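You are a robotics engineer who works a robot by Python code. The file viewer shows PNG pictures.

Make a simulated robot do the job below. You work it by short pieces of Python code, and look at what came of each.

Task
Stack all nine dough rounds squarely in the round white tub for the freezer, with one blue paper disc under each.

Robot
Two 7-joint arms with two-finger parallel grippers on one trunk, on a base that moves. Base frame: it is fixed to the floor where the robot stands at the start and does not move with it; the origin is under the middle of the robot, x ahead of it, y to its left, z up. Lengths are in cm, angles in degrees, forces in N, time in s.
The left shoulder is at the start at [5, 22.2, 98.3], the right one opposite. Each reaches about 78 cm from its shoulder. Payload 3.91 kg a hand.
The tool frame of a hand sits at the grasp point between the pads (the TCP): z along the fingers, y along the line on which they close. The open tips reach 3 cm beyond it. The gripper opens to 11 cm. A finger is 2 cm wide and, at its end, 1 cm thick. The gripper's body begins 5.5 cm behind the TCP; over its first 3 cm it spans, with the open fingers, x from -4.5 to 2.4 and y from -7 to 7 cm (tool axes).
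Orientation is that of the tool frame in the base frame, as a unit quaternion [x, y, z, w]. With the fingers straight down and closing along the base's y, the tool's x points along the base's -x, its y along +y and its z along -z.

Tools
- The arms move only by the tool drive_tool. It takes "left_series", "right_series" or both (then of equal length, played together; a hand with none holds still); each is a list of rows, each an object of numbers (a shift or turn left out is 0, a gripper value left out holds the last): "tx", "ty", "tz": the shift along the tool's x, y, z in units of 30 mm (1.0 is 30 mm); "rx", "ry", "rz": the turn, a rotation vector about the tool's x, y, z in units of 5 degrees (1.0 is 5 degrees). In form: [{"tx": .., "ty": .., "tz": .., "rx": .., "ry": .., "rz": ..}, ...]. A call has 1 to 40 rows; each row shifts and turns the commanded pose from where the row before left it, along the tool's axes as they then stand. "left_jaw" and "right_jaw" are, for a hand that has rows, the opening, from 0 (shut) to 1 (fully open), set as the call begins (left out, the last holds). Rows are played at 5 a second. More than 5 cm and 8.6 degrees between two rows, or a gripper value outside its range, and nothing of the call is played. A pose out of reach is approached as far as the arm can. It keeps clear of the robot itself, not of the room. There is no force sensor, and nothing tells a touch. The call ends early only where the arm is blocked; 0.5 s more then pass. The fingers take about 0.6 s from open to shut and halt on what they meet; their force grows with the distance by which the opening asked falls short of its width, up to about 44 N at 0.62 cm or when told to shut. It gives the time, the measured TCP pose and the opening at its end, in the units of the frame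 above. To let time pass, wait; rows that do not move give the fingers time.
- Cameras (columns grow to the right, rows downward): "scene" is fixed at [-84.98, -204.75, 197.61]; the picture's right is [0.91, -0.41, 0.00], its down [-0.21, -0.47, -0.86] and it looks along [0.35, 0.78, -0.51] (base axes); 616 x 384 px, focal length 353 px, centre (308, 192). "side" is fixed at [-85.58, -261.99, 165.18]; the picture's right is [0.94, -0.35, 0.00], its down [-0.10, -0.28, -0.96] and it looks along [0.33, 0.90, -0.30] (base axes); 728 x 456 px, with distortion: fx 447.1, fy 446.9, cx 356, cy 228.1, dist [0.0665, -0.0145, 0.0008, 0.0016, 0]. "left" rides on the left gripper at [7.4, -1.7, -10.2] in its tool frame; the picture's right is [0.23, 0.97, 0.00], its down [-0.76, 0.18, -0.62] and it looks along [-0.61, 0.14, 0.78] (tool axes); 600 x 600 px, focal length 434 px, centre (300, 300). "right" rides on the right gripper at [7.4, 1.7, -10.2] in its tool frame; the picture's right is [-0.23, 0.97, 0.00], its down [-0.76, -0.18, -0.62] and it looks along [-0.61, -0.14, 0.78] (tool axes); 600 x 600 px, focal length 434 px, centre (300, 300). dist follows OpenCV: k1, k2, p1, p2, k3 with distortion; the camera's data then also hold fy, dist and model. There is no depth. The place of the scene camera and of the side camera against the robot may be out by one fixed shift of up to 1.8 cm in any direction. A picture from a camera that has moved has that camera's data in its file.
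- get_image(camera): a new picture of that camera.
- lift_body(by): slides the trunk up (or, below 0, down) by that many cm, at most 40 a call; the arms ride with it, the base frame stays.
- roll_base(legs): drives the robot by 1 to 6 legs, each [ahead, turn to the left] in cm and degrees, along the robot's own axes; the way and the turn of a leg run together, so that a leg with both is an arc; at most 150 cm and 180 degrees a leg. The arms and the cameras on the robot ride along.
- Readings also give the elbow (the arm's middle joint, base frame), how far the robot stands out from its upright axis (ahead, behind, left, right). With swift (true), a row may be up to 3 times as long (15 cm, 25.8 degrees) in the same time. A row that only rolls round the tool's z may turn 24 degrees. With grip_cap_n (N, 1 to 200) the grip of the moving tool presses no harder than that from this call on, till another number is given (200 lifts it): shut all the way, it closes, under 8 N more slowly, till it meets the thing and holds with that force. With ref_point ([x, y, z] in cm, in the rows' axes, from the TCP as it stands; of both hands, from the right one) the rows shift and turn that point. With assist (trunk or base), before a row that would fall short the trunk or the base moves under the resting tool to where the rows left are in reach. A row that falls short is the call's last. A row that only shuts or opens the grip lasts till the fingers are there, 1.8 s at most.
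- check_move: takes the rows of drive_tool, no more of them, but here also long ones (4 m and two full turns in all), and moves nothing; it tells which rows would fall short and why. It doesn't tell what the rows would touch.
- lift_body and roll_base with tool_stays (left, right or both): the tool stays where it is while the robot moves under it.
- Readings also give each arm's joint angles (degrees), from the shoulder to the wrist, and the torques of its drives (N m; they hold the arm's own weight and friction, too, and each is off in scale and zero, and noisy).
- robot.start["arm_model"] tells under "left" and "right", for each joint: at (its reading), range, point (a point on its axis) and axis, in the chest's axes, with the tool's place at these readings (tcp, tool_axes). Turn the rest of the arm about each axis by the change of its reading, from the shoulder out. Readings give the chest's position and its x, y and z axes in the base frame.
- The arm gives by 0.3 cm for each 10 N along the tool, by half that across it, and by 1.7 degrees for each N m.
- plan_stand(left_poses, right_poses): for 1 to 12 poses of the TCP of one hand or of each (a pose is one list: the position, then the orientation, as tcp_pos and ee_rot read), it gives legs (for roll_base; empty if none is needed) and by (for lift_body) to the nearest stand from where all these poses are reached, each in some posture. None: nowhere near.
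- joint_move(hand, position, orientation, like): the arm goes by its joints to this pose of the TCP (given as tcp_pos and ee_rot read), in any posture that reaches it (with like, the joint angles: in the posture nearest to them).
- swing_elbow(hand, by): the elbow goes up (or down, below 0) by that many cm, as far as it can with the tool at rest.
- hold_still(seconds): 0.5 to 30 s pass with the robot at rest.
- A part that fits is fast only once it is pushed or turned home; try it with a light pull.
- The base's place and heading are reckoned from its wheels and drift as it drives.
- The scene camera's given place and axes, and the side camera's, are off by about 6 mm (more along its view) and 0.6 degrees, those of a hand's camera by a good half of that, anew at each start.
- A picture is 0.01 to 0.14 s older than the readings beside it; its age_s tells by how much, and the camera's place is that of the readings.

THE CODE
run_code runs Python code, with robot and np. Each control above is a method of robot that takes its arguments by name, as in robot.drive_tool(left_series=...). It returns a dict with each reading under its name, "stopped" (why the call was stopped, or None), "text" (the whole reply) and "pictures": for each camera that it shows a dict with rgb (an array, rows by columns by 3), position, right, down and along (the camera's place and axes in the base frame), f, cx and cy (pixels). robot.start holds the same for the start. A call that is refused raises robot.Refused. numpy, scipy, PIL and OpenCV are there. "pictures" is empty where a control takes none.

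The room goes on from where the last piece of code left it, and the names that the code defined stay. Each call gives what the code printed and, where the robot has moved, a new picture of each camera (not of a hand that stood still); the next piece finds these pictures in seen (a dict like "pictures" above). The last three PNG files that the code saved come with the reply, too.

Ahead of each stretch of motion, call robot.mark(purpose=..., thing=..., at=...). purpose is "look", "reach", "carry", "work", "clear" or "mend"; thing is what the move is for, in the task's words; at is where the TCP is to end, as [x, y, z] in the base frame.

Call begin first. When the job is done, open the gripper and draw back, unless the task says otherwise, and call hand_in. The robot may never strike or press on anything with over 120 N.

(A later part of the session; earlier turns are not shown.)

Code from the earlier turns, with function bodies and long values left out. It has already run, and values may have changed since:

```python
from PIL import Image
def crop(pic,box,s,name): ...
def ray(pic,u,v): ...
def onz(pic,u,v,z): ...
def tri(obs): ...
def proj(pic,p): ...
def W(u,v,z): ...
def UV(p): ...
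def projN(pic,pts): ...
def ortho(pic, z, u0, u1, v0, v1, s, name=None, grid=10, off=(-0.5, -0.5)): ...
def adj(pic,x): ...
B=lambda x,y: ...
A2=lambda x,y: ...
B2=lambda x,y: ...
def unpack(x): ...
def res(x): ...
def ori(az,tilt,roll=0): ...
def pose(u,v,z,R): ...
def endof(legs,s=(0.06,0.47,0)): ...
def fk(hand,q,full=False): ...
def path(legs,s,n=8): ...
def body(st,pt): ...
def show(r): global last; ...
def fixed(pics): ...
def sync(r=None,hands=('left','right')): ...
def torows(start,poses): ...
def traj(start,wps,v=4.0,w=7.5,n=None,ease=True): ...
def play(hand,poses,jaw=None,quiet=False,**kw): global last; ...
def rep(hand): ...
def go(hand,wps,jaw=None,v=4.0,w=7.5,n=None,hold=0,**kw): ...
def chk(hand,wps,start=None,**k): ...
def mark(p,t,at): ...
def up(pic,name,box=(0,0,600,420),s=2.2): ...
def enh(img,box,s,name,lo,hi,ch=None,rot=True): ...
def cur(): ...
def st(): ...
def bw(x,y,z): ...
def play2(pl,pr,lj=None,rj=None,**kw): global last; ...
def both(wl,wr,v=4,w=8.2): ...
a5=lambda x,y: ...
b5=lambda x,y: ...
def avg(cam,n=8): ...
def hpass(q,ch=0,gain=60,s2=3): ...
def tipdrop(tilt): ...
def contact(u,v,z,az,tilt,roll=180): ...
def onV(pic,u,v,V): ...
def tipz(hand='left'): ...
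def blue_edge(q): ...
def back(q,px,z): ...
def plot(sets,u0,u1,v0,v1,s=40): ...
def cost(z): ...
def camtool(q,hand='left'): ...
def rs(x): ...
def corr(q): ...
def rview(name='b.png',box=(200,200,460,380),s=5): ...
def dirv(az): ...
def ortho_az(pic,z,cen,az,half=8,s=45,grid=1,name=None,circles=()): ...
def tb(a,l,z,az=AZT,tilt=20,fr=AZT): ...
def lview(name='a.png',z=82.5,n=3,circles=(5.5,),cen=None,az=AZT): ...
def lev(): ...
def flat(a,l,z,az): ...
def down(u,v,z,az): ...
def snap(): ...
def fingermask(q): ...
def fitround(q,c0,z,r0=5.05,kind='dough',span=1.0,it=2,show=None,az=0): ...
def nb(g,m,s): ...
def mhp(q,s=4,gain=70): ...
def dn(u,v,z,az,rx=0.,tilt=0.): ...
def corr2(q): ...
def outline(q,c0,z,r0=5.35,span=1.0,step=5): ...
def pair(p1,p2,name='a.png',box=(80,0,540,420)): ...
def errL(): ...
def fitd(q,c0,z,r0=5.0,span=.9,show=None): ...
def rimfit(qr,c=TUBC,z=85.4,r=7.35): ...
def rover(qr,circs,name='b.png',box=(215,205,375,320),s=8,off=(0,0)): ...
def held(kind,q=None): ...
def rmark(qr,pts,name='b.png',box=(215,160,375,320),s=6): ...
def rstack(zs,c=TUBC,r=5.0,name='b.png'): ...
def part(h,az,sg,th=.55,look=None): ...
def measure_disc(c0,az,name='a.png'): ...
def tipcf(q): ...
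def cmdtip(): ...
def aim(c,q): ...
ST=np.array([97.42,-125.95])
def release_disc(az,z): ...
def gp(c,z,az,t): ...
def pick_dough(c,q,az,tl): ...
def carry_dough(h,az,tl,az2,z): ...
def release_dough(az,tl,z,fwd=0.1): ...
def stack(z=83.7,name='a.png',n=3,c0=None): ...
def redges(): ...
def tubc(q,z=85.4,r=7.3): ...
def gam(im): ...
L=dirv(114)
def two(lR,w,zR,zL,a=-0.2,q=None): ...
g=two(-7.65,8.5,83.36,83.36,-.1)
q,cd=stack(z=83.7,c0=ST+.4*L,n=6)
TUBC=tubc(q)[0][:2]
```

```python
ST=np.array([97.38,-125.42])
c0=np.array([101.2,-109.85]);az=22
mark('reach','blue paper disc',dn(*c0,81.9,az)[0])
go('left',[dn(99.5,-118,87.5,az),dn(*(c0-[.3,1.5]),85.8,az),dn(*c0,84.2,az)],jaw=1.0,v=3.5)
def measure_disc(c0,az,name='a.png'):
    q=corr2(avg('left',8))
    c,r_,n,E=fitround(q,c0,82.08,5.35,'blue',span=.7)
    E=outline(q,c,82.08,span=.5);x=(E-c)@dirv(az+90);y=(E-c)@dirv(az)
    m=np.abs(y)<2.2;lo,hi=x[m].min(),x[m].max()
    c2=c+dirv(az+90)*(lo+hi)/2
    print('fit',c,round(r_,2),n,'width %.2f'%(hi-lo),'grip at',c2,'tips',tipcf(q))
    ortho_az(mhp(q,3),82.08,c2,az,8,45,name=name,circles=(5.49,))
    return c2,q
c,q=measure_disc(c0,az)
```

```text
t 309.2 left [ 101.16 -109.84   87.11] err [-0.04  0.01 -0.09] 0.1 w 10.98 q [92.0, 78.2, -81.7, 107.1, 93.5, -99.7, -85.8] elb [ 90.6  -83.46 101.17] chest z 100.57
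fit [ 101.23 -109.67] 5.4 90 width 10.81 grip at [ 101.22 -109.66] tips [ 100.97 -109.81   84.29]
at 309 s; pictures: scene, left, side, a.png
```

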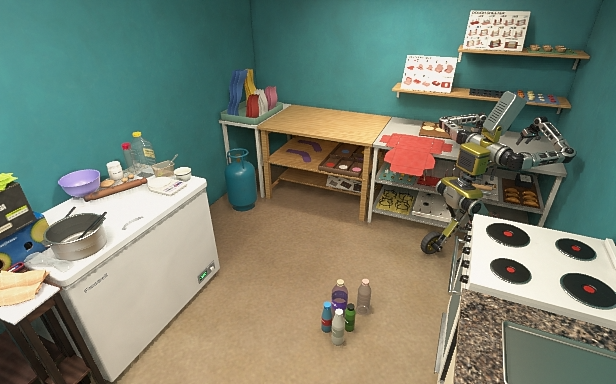

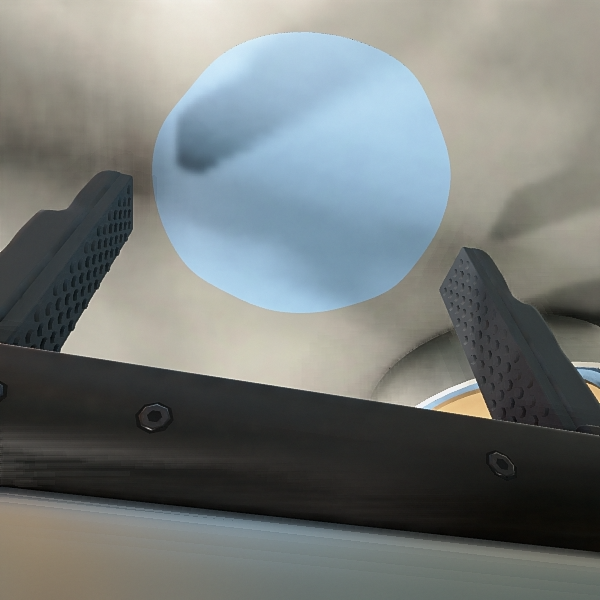

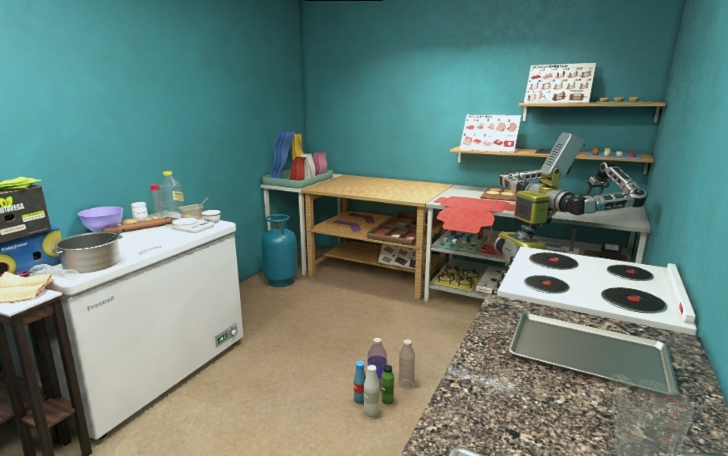

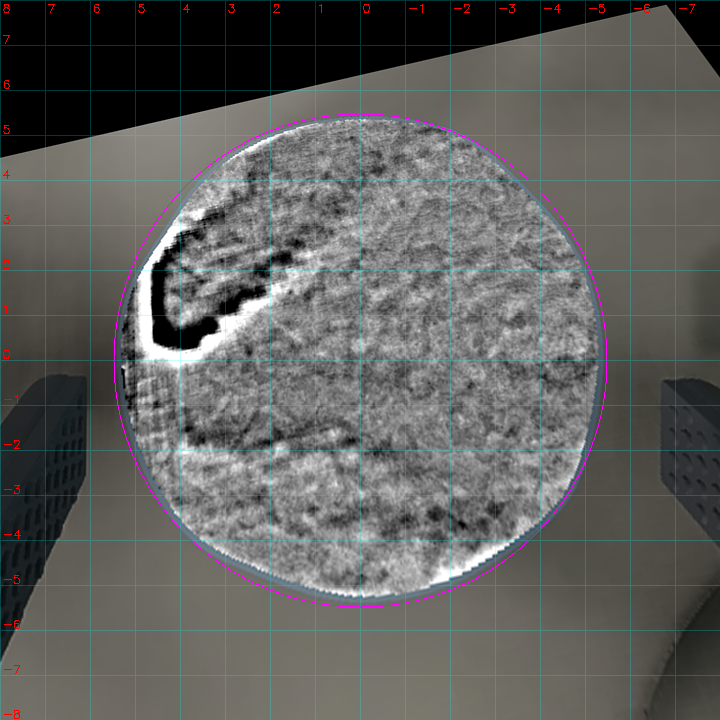

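```python
print(c,az)
Image.fromarray(q['rgb']).save('a.png')
```

```text
[ 101.22 -109.66] 22
at 309 s; pictures: a.png
```

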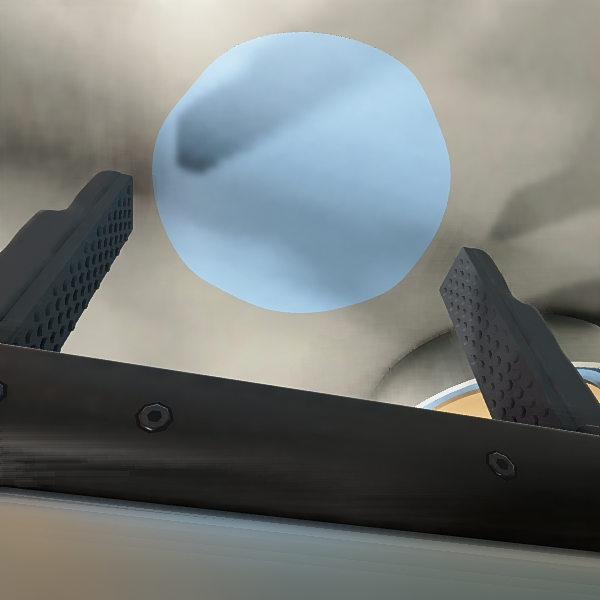

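```python
h=aim(c,q);g=dn(*h,81.9,az)
mark('reach','blue paper disc',g[0])
go('left',[dn(*h,82.9,az),g],v=1.3);print('lev',lev())
p1=avg('left',1)
go('left',[g],jaw=0.65,quiet=True)
go('left',[g],jaw=0.32)
pair(p1,avg('left',1))
```

```text
t 310.0 left [ 101.44 -109.73   85.13] err [-0.01 -0.03  0.23] 0.0 w 10.98 q [89.4, 78.6, -82.8, 107.1, 91.9, -96.4, -86.6] elb [ 90.75 -83.32 100.76] chest z 100.58
lev 0.0
t 312.8 left [ 101.44 -109.76   85.14] err [-0.01 -0.06  0.24] 0.3 w 3.51 q [89.3, 78.7, -82.7, 107.2, 91.7, -96.3, -86.7] elb [ 90.74 -83.25 101.08] chest z 100.57
at 313 s; pictures: scene, left, side, a.png
```

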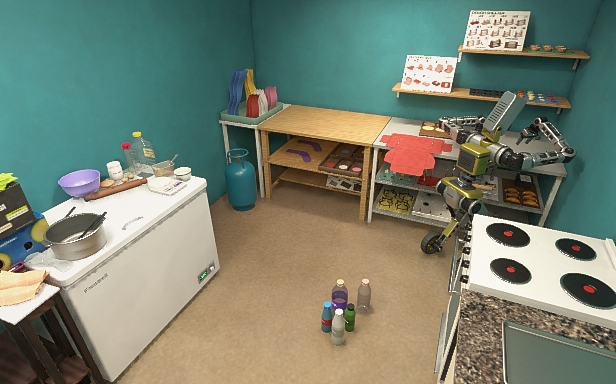

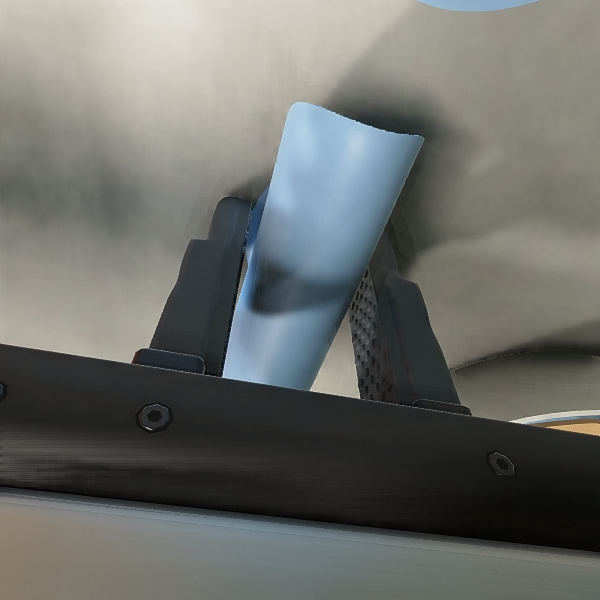

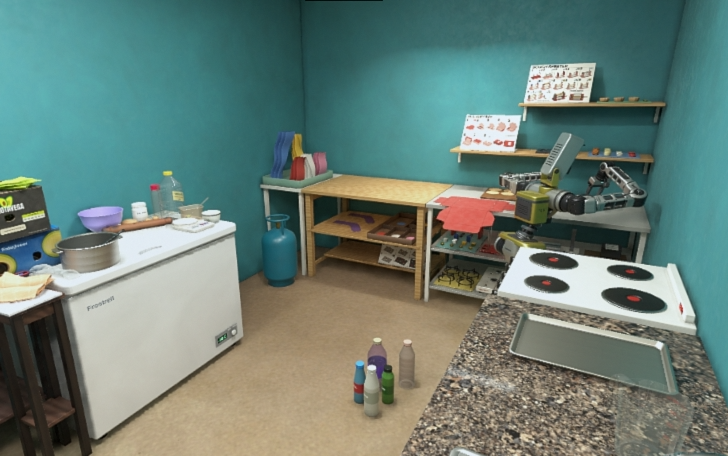

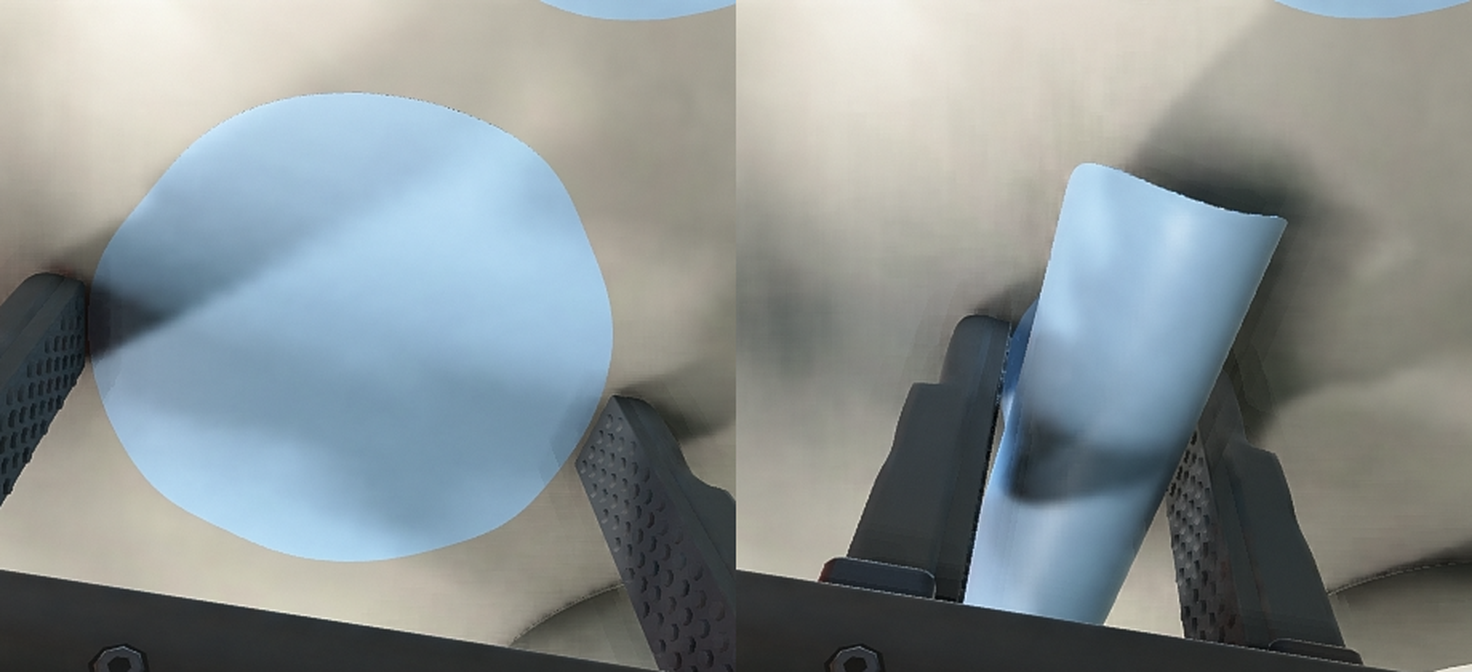

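```python
tg=ST+np.array([0.2,-0.05]);z=84.4
d=(tg-h)/np.linalg.norm(tg-h)
mark('carry','blue paper disc',dn(*tg,z,az)[0])
go('left',[dn(*h,84.5,az),dn(*(h+3.5*d),87.4,az),dn(*(tg-3*d),87.4,az),dn(*tg,z+0.4,az)],v=3)
q=release_disc(az,z)
rstack((83.7,84.1))
```

```text
t 314.9 left [  97.69 -125.42   87.8 ] err [ 0.11  0.05 -0.  ] 0.3 w 3.51 q [94.4, 50.3, -84.5, 95.5, 93.5, -98.5, -69.7] elb [ 95.06 -97.19 102.39] chest z 100.61
t 316.2 left [  97.39 -125.53   87.45] err [-0.01 -0.04  0.05] 0.4 w 10.99 q [93.9, 50.4, -84.6, 96.2, 93.2, -98.0, -69.1] elb [ 94.97 -97.3  102.42] chest z 100.61
tips [  97.32 -125.61   84.54]
83.5 (array([  96.7 , -125.13]), np.float64(5.496332766705206), 73)
84.0 (array([  96.95, -124.98]), np.float64(5.300637697307618), 64)
at 316 s; pictures: scene, left, side, a.png, b.png
```

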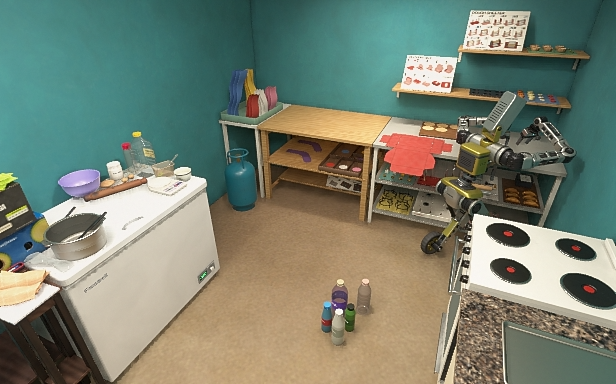

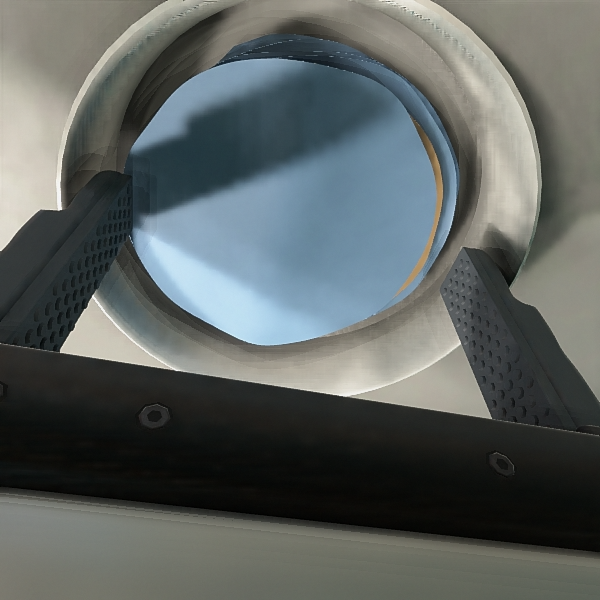

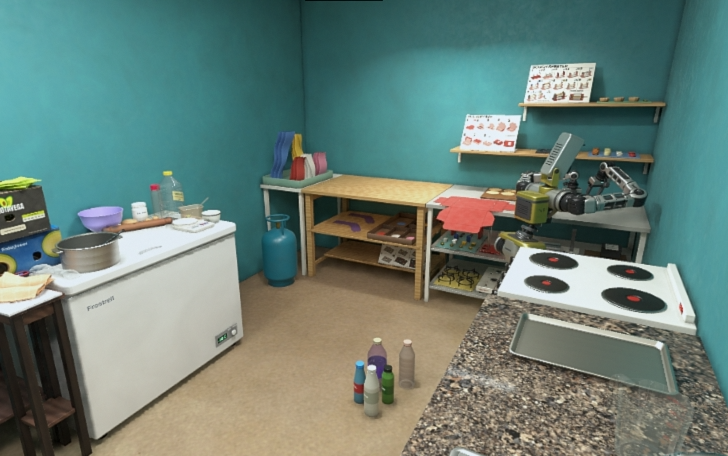

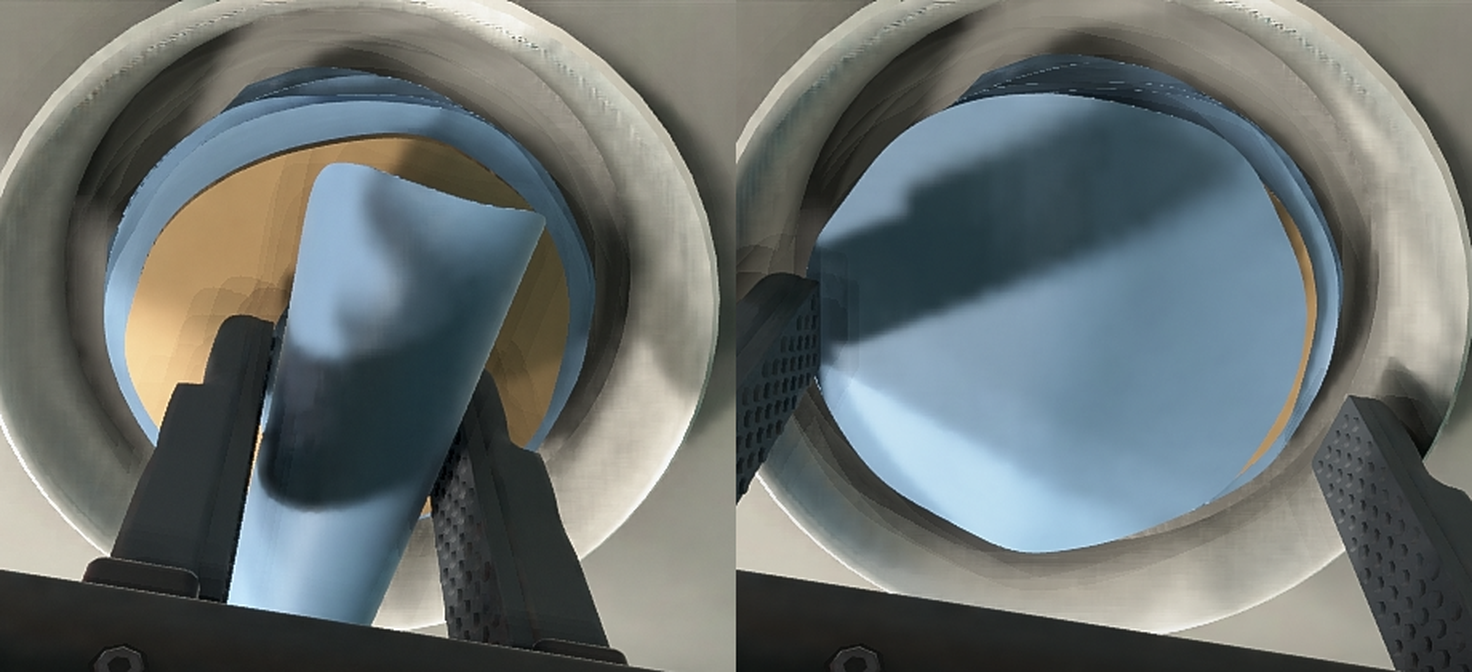

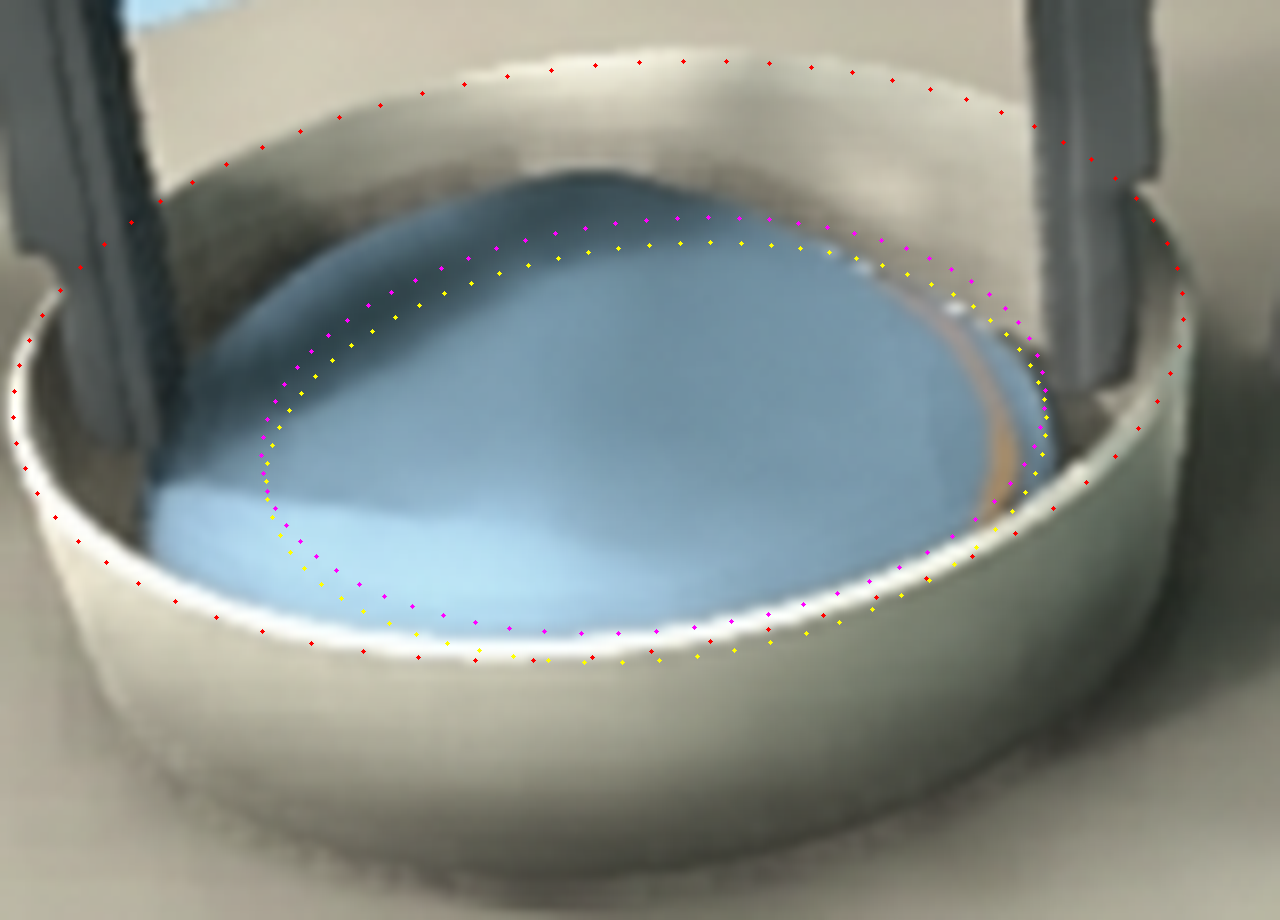

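```python
ql=corr2(avg('left',8));qr=avg('right',8)
ortho_az(ql,83.9,ST,22,8,55,name='a.png',circles=(5.35,))
im=qr['rgb'];x,y=projN(qr,W(*TUBC,84.5)[None])
x=int(x[0]);y=int(y[0]);print(x,y)
Image.fromarray(im[max(0,y-70):y+60,max(0,x-100):x+100]).resize((1400,910),Image.LANCZOS).save('b.png')
print(tubc(ql))
```

```text
299 271
(array([  97.25, -125.59,    7.33]), 41)
at 316 s; pictures: a.png, b.png
```

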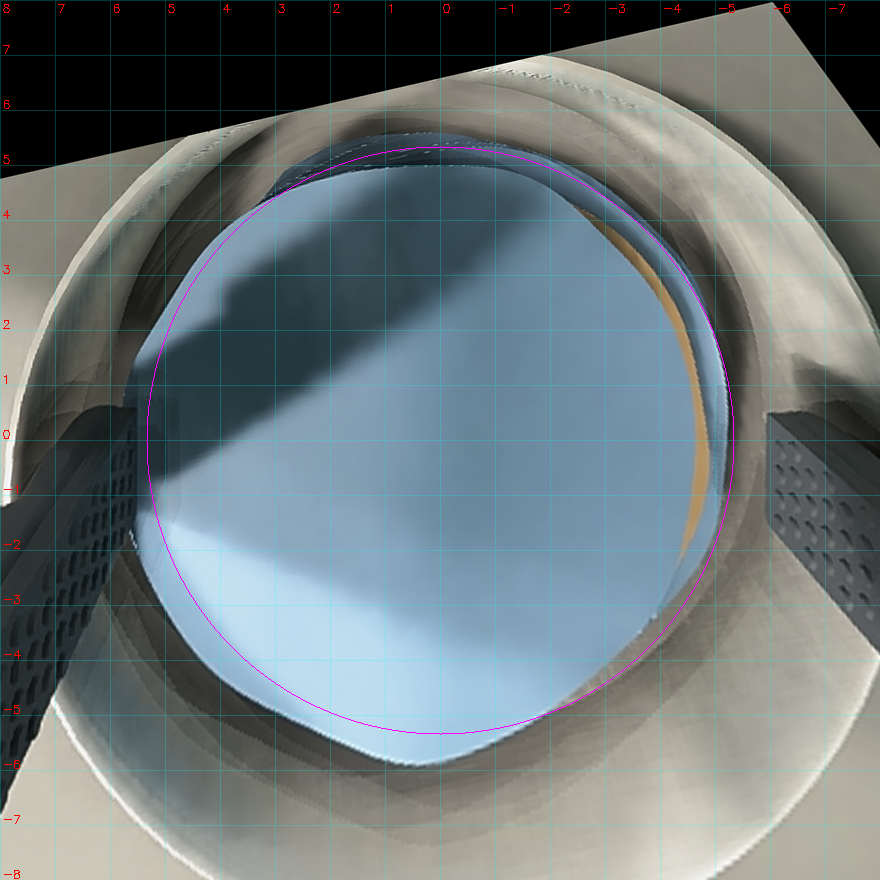

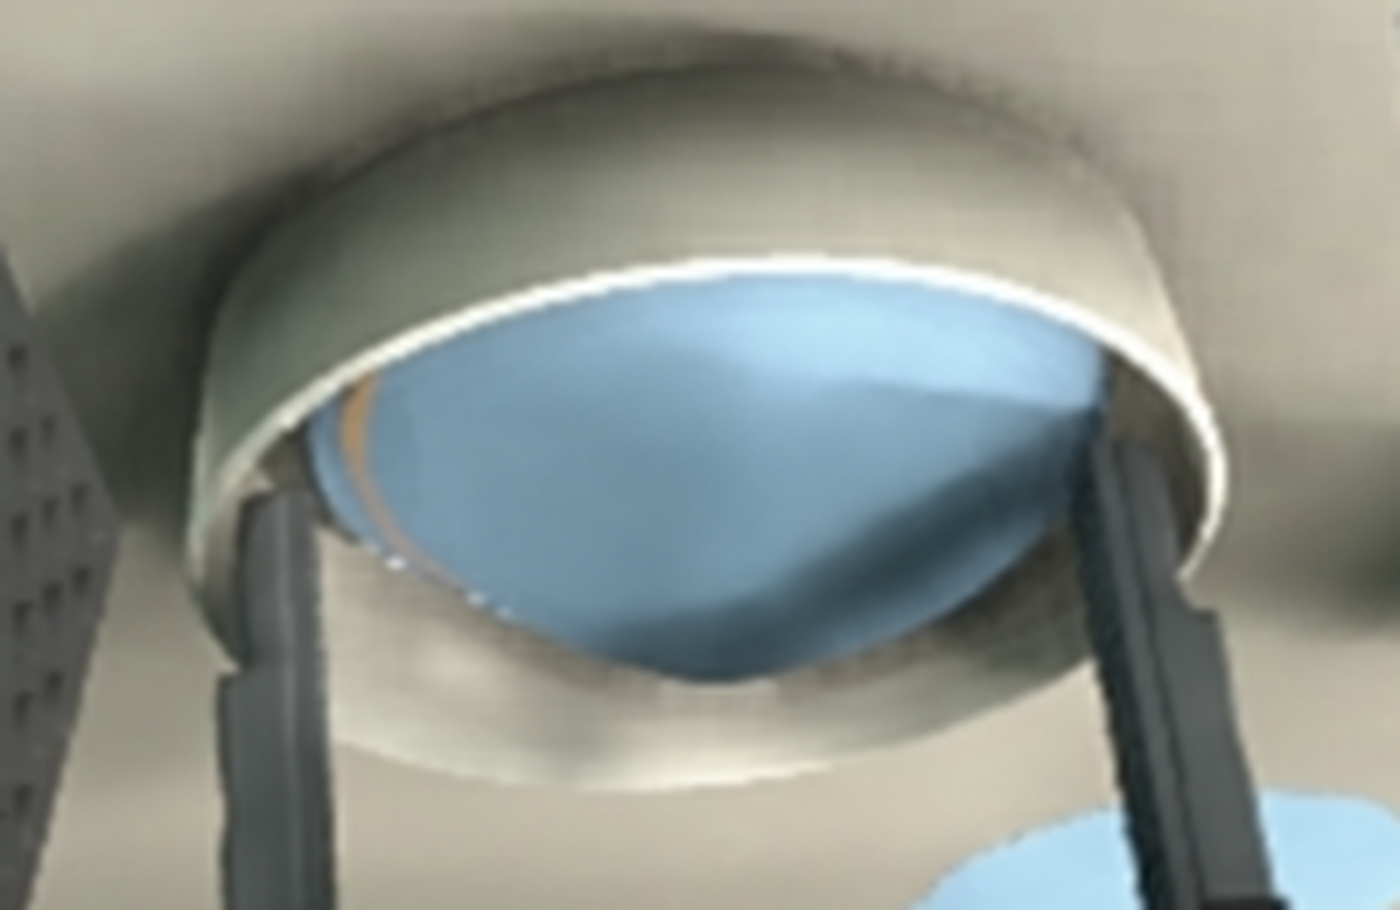

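```python
Ld=dirv(az+90);Ad=dirv(az)
e=(tipcf(ql)-cmdtip())[:2];print(e)
p0=ST+0.55*Ld-0.2*Ad-e; p1_=ST-0.05*Ld-0.1*Ad-e
mark('work','blue paper disc',dn(*p1_,83.85,az)[0])
go('left',[dn(*(p0-0.4*Ld),85.7,az)],quiet=True)
go('left',[dn(*p0,85.6,az),dn(*p0,83.85,az)],jaw=0.25,n=5)
qa=corr2(avg('left',2));print(tipcf(qa))
go('left',[dn(*p1_,83.85,az)],n=3)
qb=corr2(avg('left',2));print(tipcf(qb))
Image.fromarray(np.hstack([ortho_az(x,83.8,ST,22,8,45,circles=(5.35,)) for x in (qa,qb)])).save('a.png')
rstack((83.7,84.1))
```

```text
[-0.08 -0.13]
t 318.2 left [  97.22 -125.03   86.92] err [ 0.15 -0.17  0.07] 0.4 w 2.79 q [93.0, 51.4, -84.3, 97.5, 93.0, -98.1, -68.9] elb [ 94.91 -96.45 101.89] chest z 100.61
[  97.03 -124.93   83.97]
t 319.1 left [  97.5  -125.52   86.85] err [ 0.11 -0.14  0.  ] 0.4 w 2.79 q [93.0, 50.4, -84.3, 96.1, 92.8, -98.1, -69.2] elb [ 94.78 -97.19 102.19] chest z 100.61
[  97.35 -125.42   84.03]
at 319 s; pictures: scene, left, side, a.png, b.png
```

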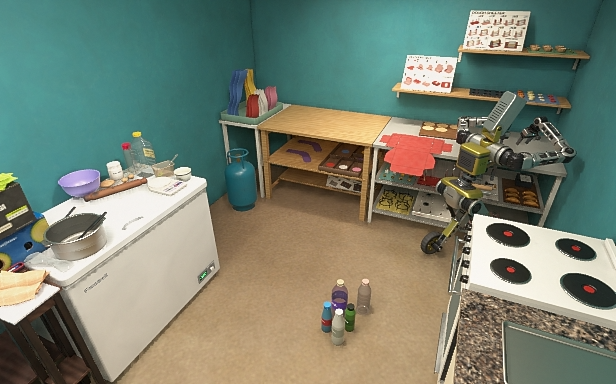

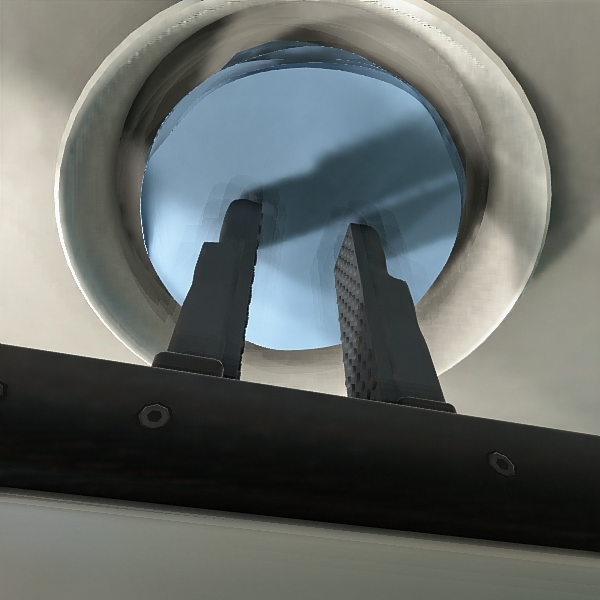

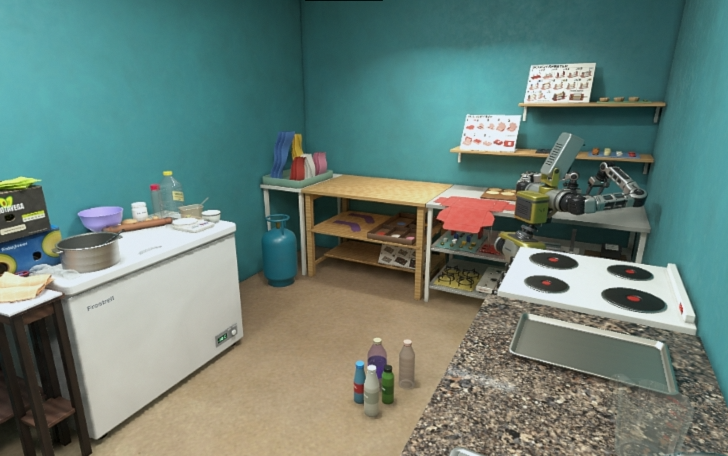

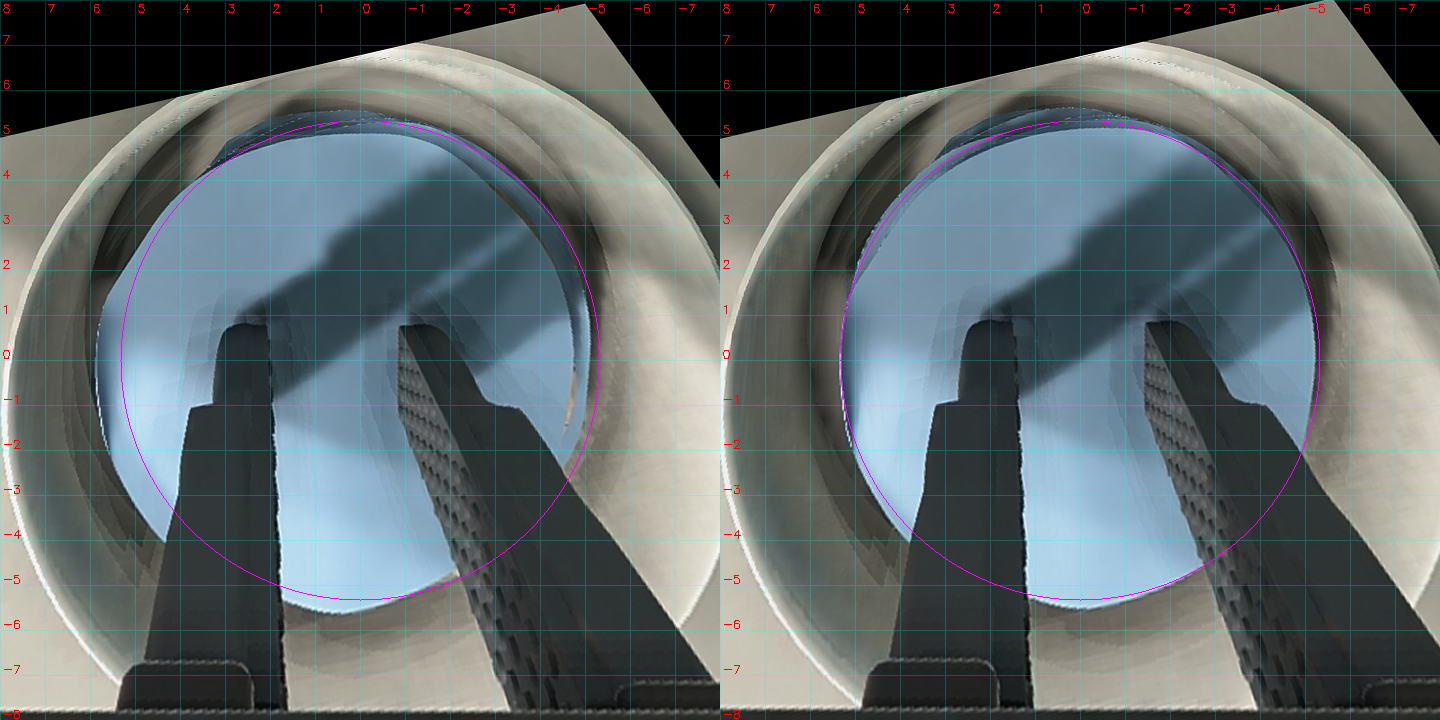

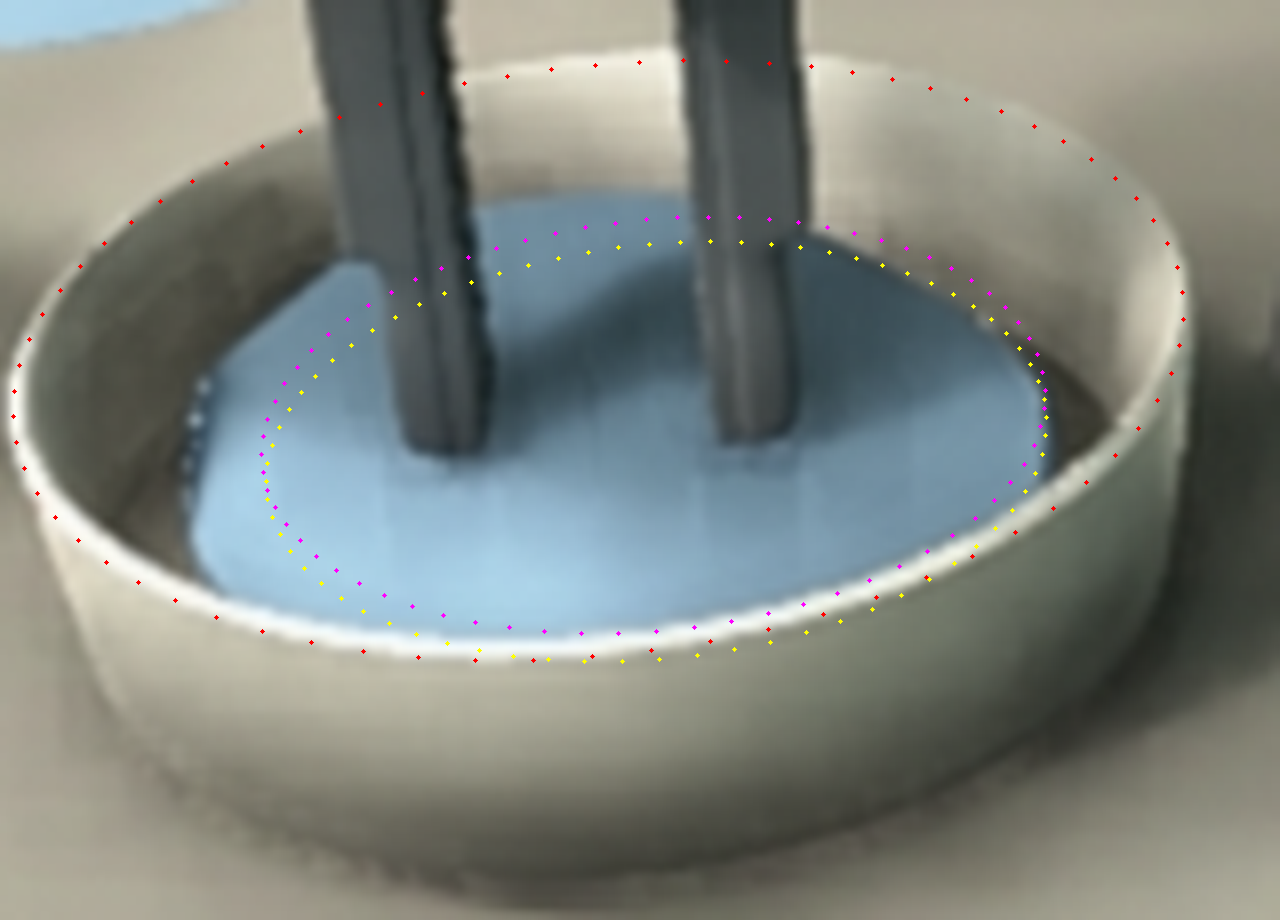

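```python
c0=np.array([124.1,-80.5]);az5,tl=33,18
hv=gp(c0,86.3,az5,tl)
mark('reach','dough round',gp(c0,83.2,az5,tl)[0])
go('left',[dn(*p1_,86.6,az)],quiet=True)
q=corr2(avg('left',2));print(fitround(q,ST,83.9,5.35,'blue',span=.6)[:3]);ortho_az(q,83.9,ST,22,8,45,circles=(5.35,),name='b.png')
wps=[gp(p1_+np.array([3,5]),88.6,24,3),gp(c0-np.array([3,5]),88.4,az5-1,tl-2),hv]
chk('left',wps)
go('left',wps,jaw=1.0)
q=corr2(avg('left',2));c,r_,n,_=fitround(q,c0,83.5,span=1.2,show='a.png',az=az5);print(c,r_,n)
```

```text
(array([  97.62, -125.23]), np.float64(5.3094494158992065), 58)
every row is in reach
t 323.2 left [123.85 -80.72  89.41] err [ 0.03 -0.03 -0.05] 0.4 w 10.99 q [98.9, 77.6, -82.8, 40.1, 68.2, -87.5, -143.7] elb [ 90.81 -83.4  102.25] chest z 100.62
[124.33 -80.54] 4.954408456998841 90
at 323 s; pictures: scene, left, side, b.png, a.png
```

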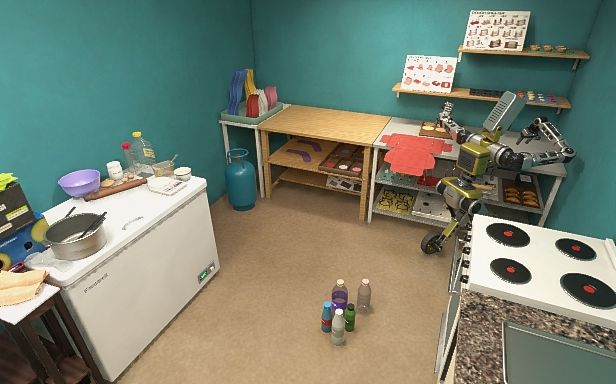

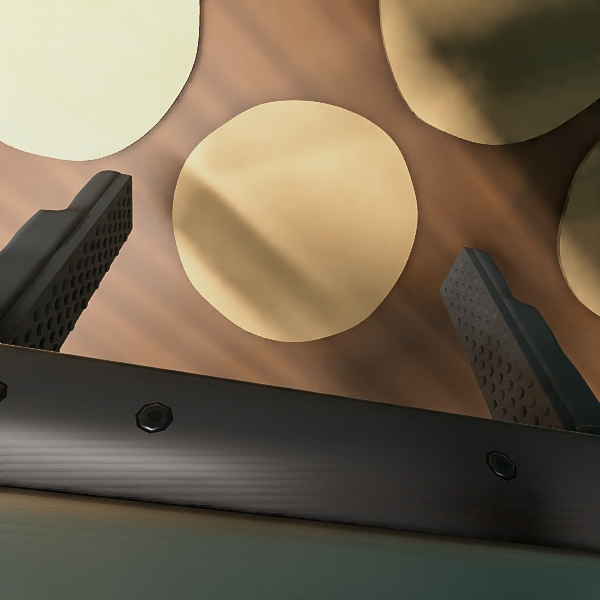

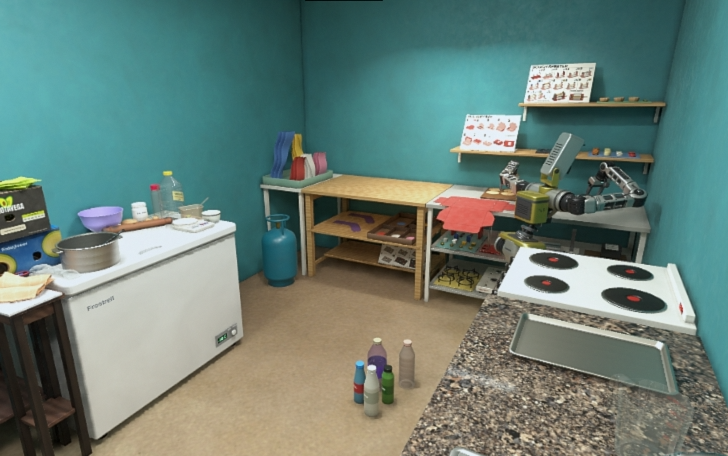

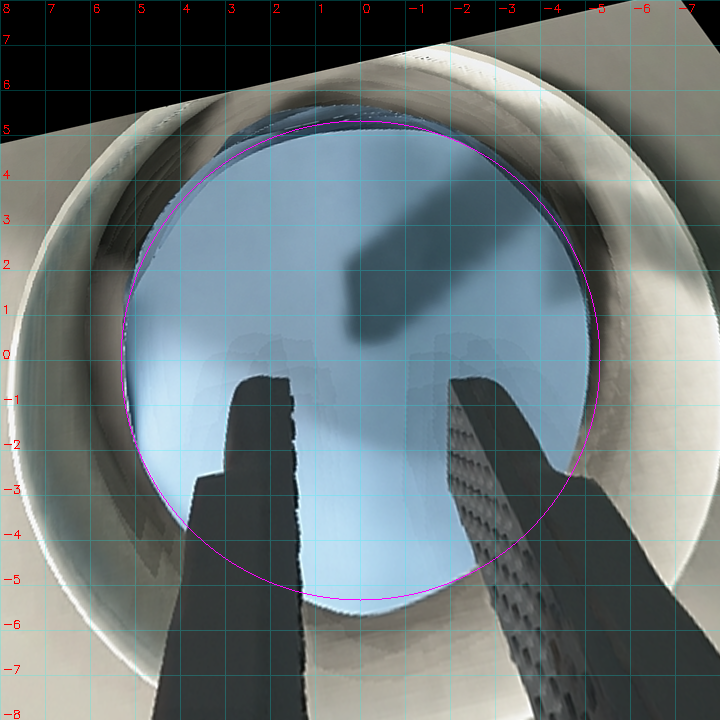

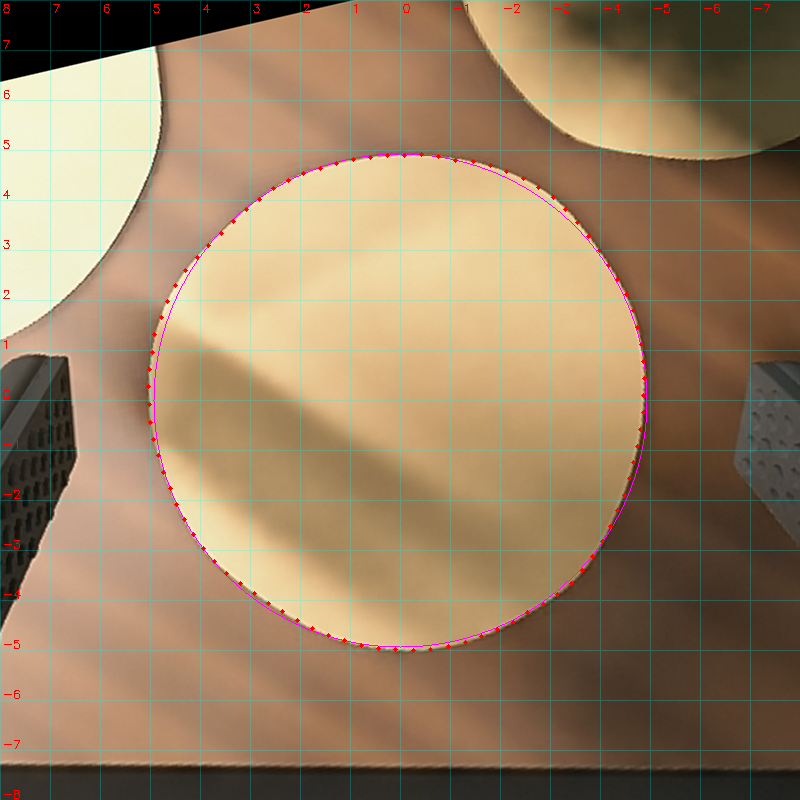

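```python
h=pick_dough(c,q,az5,tl)
```

```text
t 323.9 left [124.1  -80.91  86.65] err [ 0.04 -0.18  0.29] 0.3 w 10.99 q [93.1, 78.3, -83.2, 41.0, 71.9, -82.8, -141.9] elb [ 90.56 -83.33 101.44] chest z 100.7
lev -0.1
t 326.9 left [124.22 -80.85  86.63] err [ 0.16 -0.11  0.27] 0.2 w 1.86 q [93.0, 78.4, -83.0, 41.2, 71.8, -82.9, -141.7] elb [ 90.77 -83.35 101.51] chest z 100.69
at 327 s; pictures: scene, left, side, a.png
```

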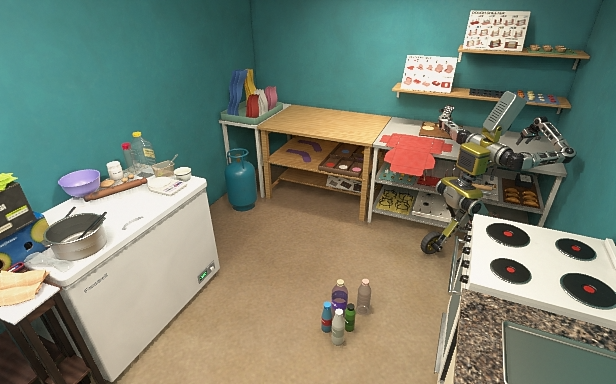

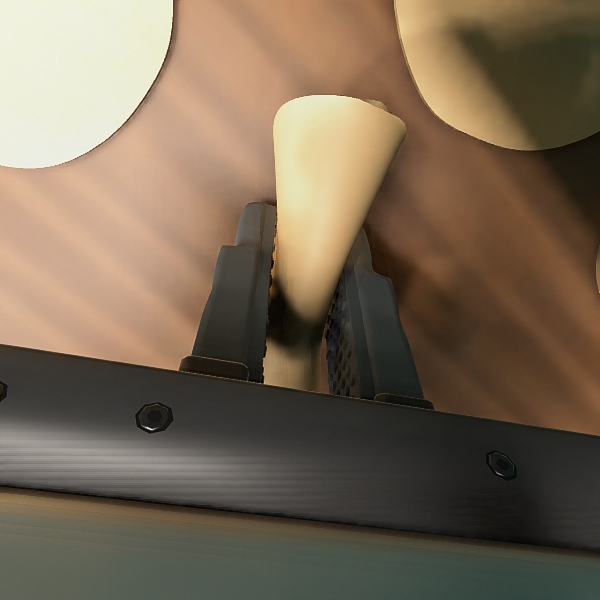

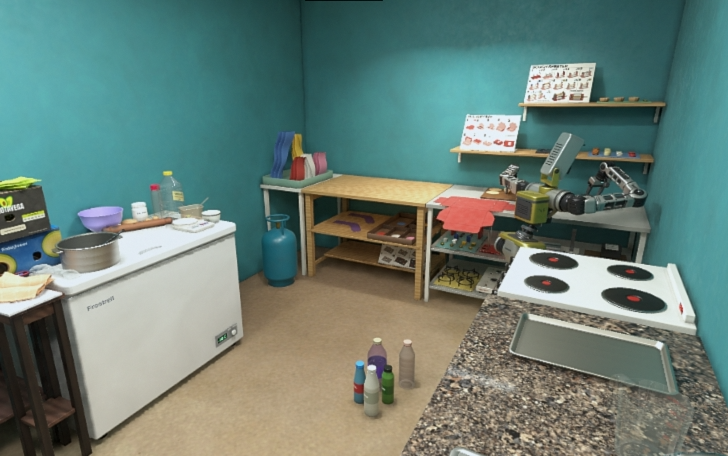

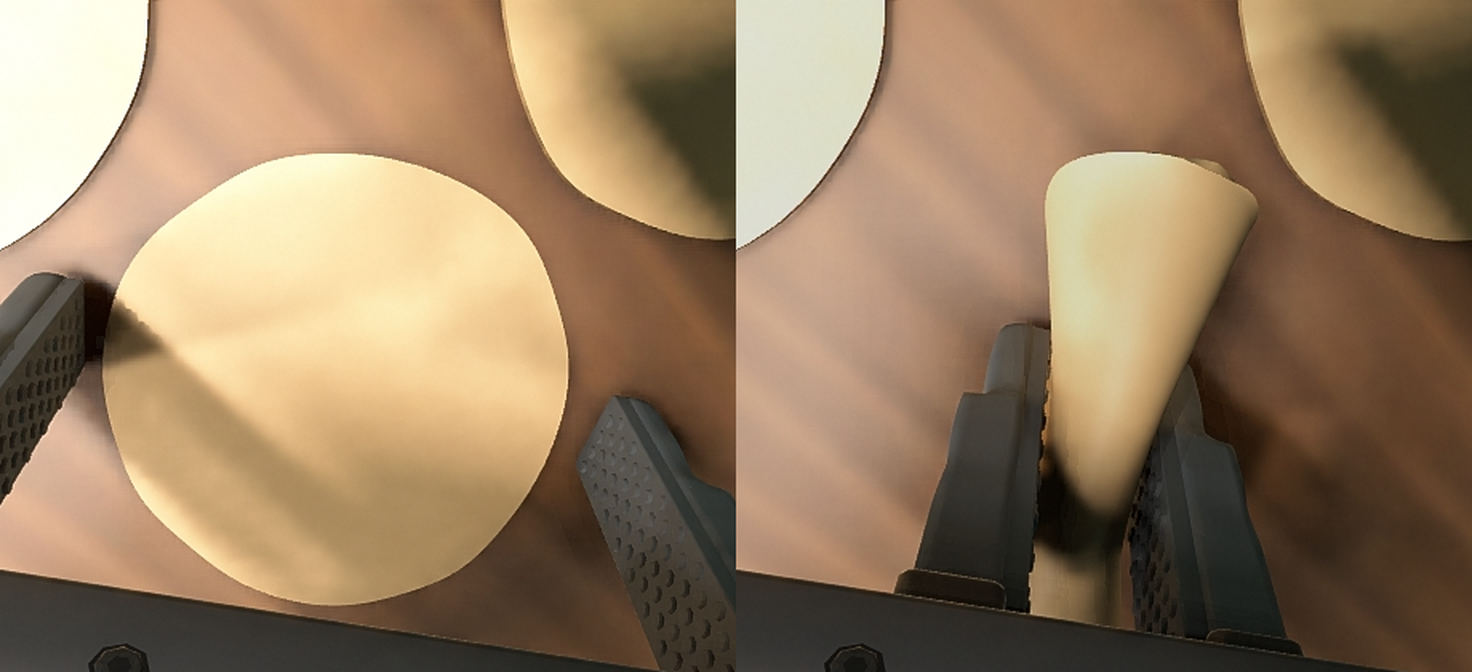

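```python
z=83.75;az2=24
carry_dough(h,az5,tl,az2,z)
q=corr2(avg('left',1));p1=q
a=q['f32'][150:260,290:330].reshape(-1,3).mean(0);assert a[0]>a[2]+15,a
g=gp(aim(ST+0.1*dirv(az2)+0.08*dirv(az2+90),q),z,az2,tl)
go('left',[g],v=1.2)
p2=corr2(avg('left',1));print(tipcf(p2))
go('left',[g],jaw=0.55,quiet=True)
q=corr2(avg('left',2));print(tipcf(q))
pair(p2,q);rstack((83.7,84.1))
```

```text
t 330.9 left [  96.94 -125.52   88.62] err [-0.09 -0.02  0.11] 0.4 w 1.95 q [102.8, 45.5, -94.5, 102.4, 84.8, -102.5, -58.2] elb [ 94.43 -99.42 105.08] chest z 100.28
t 331.8 left [  97.29 -125.58   86.99] err [-0.03 -0.09  0.08] 0.4 w 1.95 q [100.9, 45.7, -95.2, 102.3, 83.1, -100.8, -58.2] elb [ 94.76 -99.18 104.38] chest z 100.28
[  97.93 -125.19   84.03]
[  97.93 -125.17   84.03]
at 333 s; pictures: scene, left, side, a.png, b.png
```

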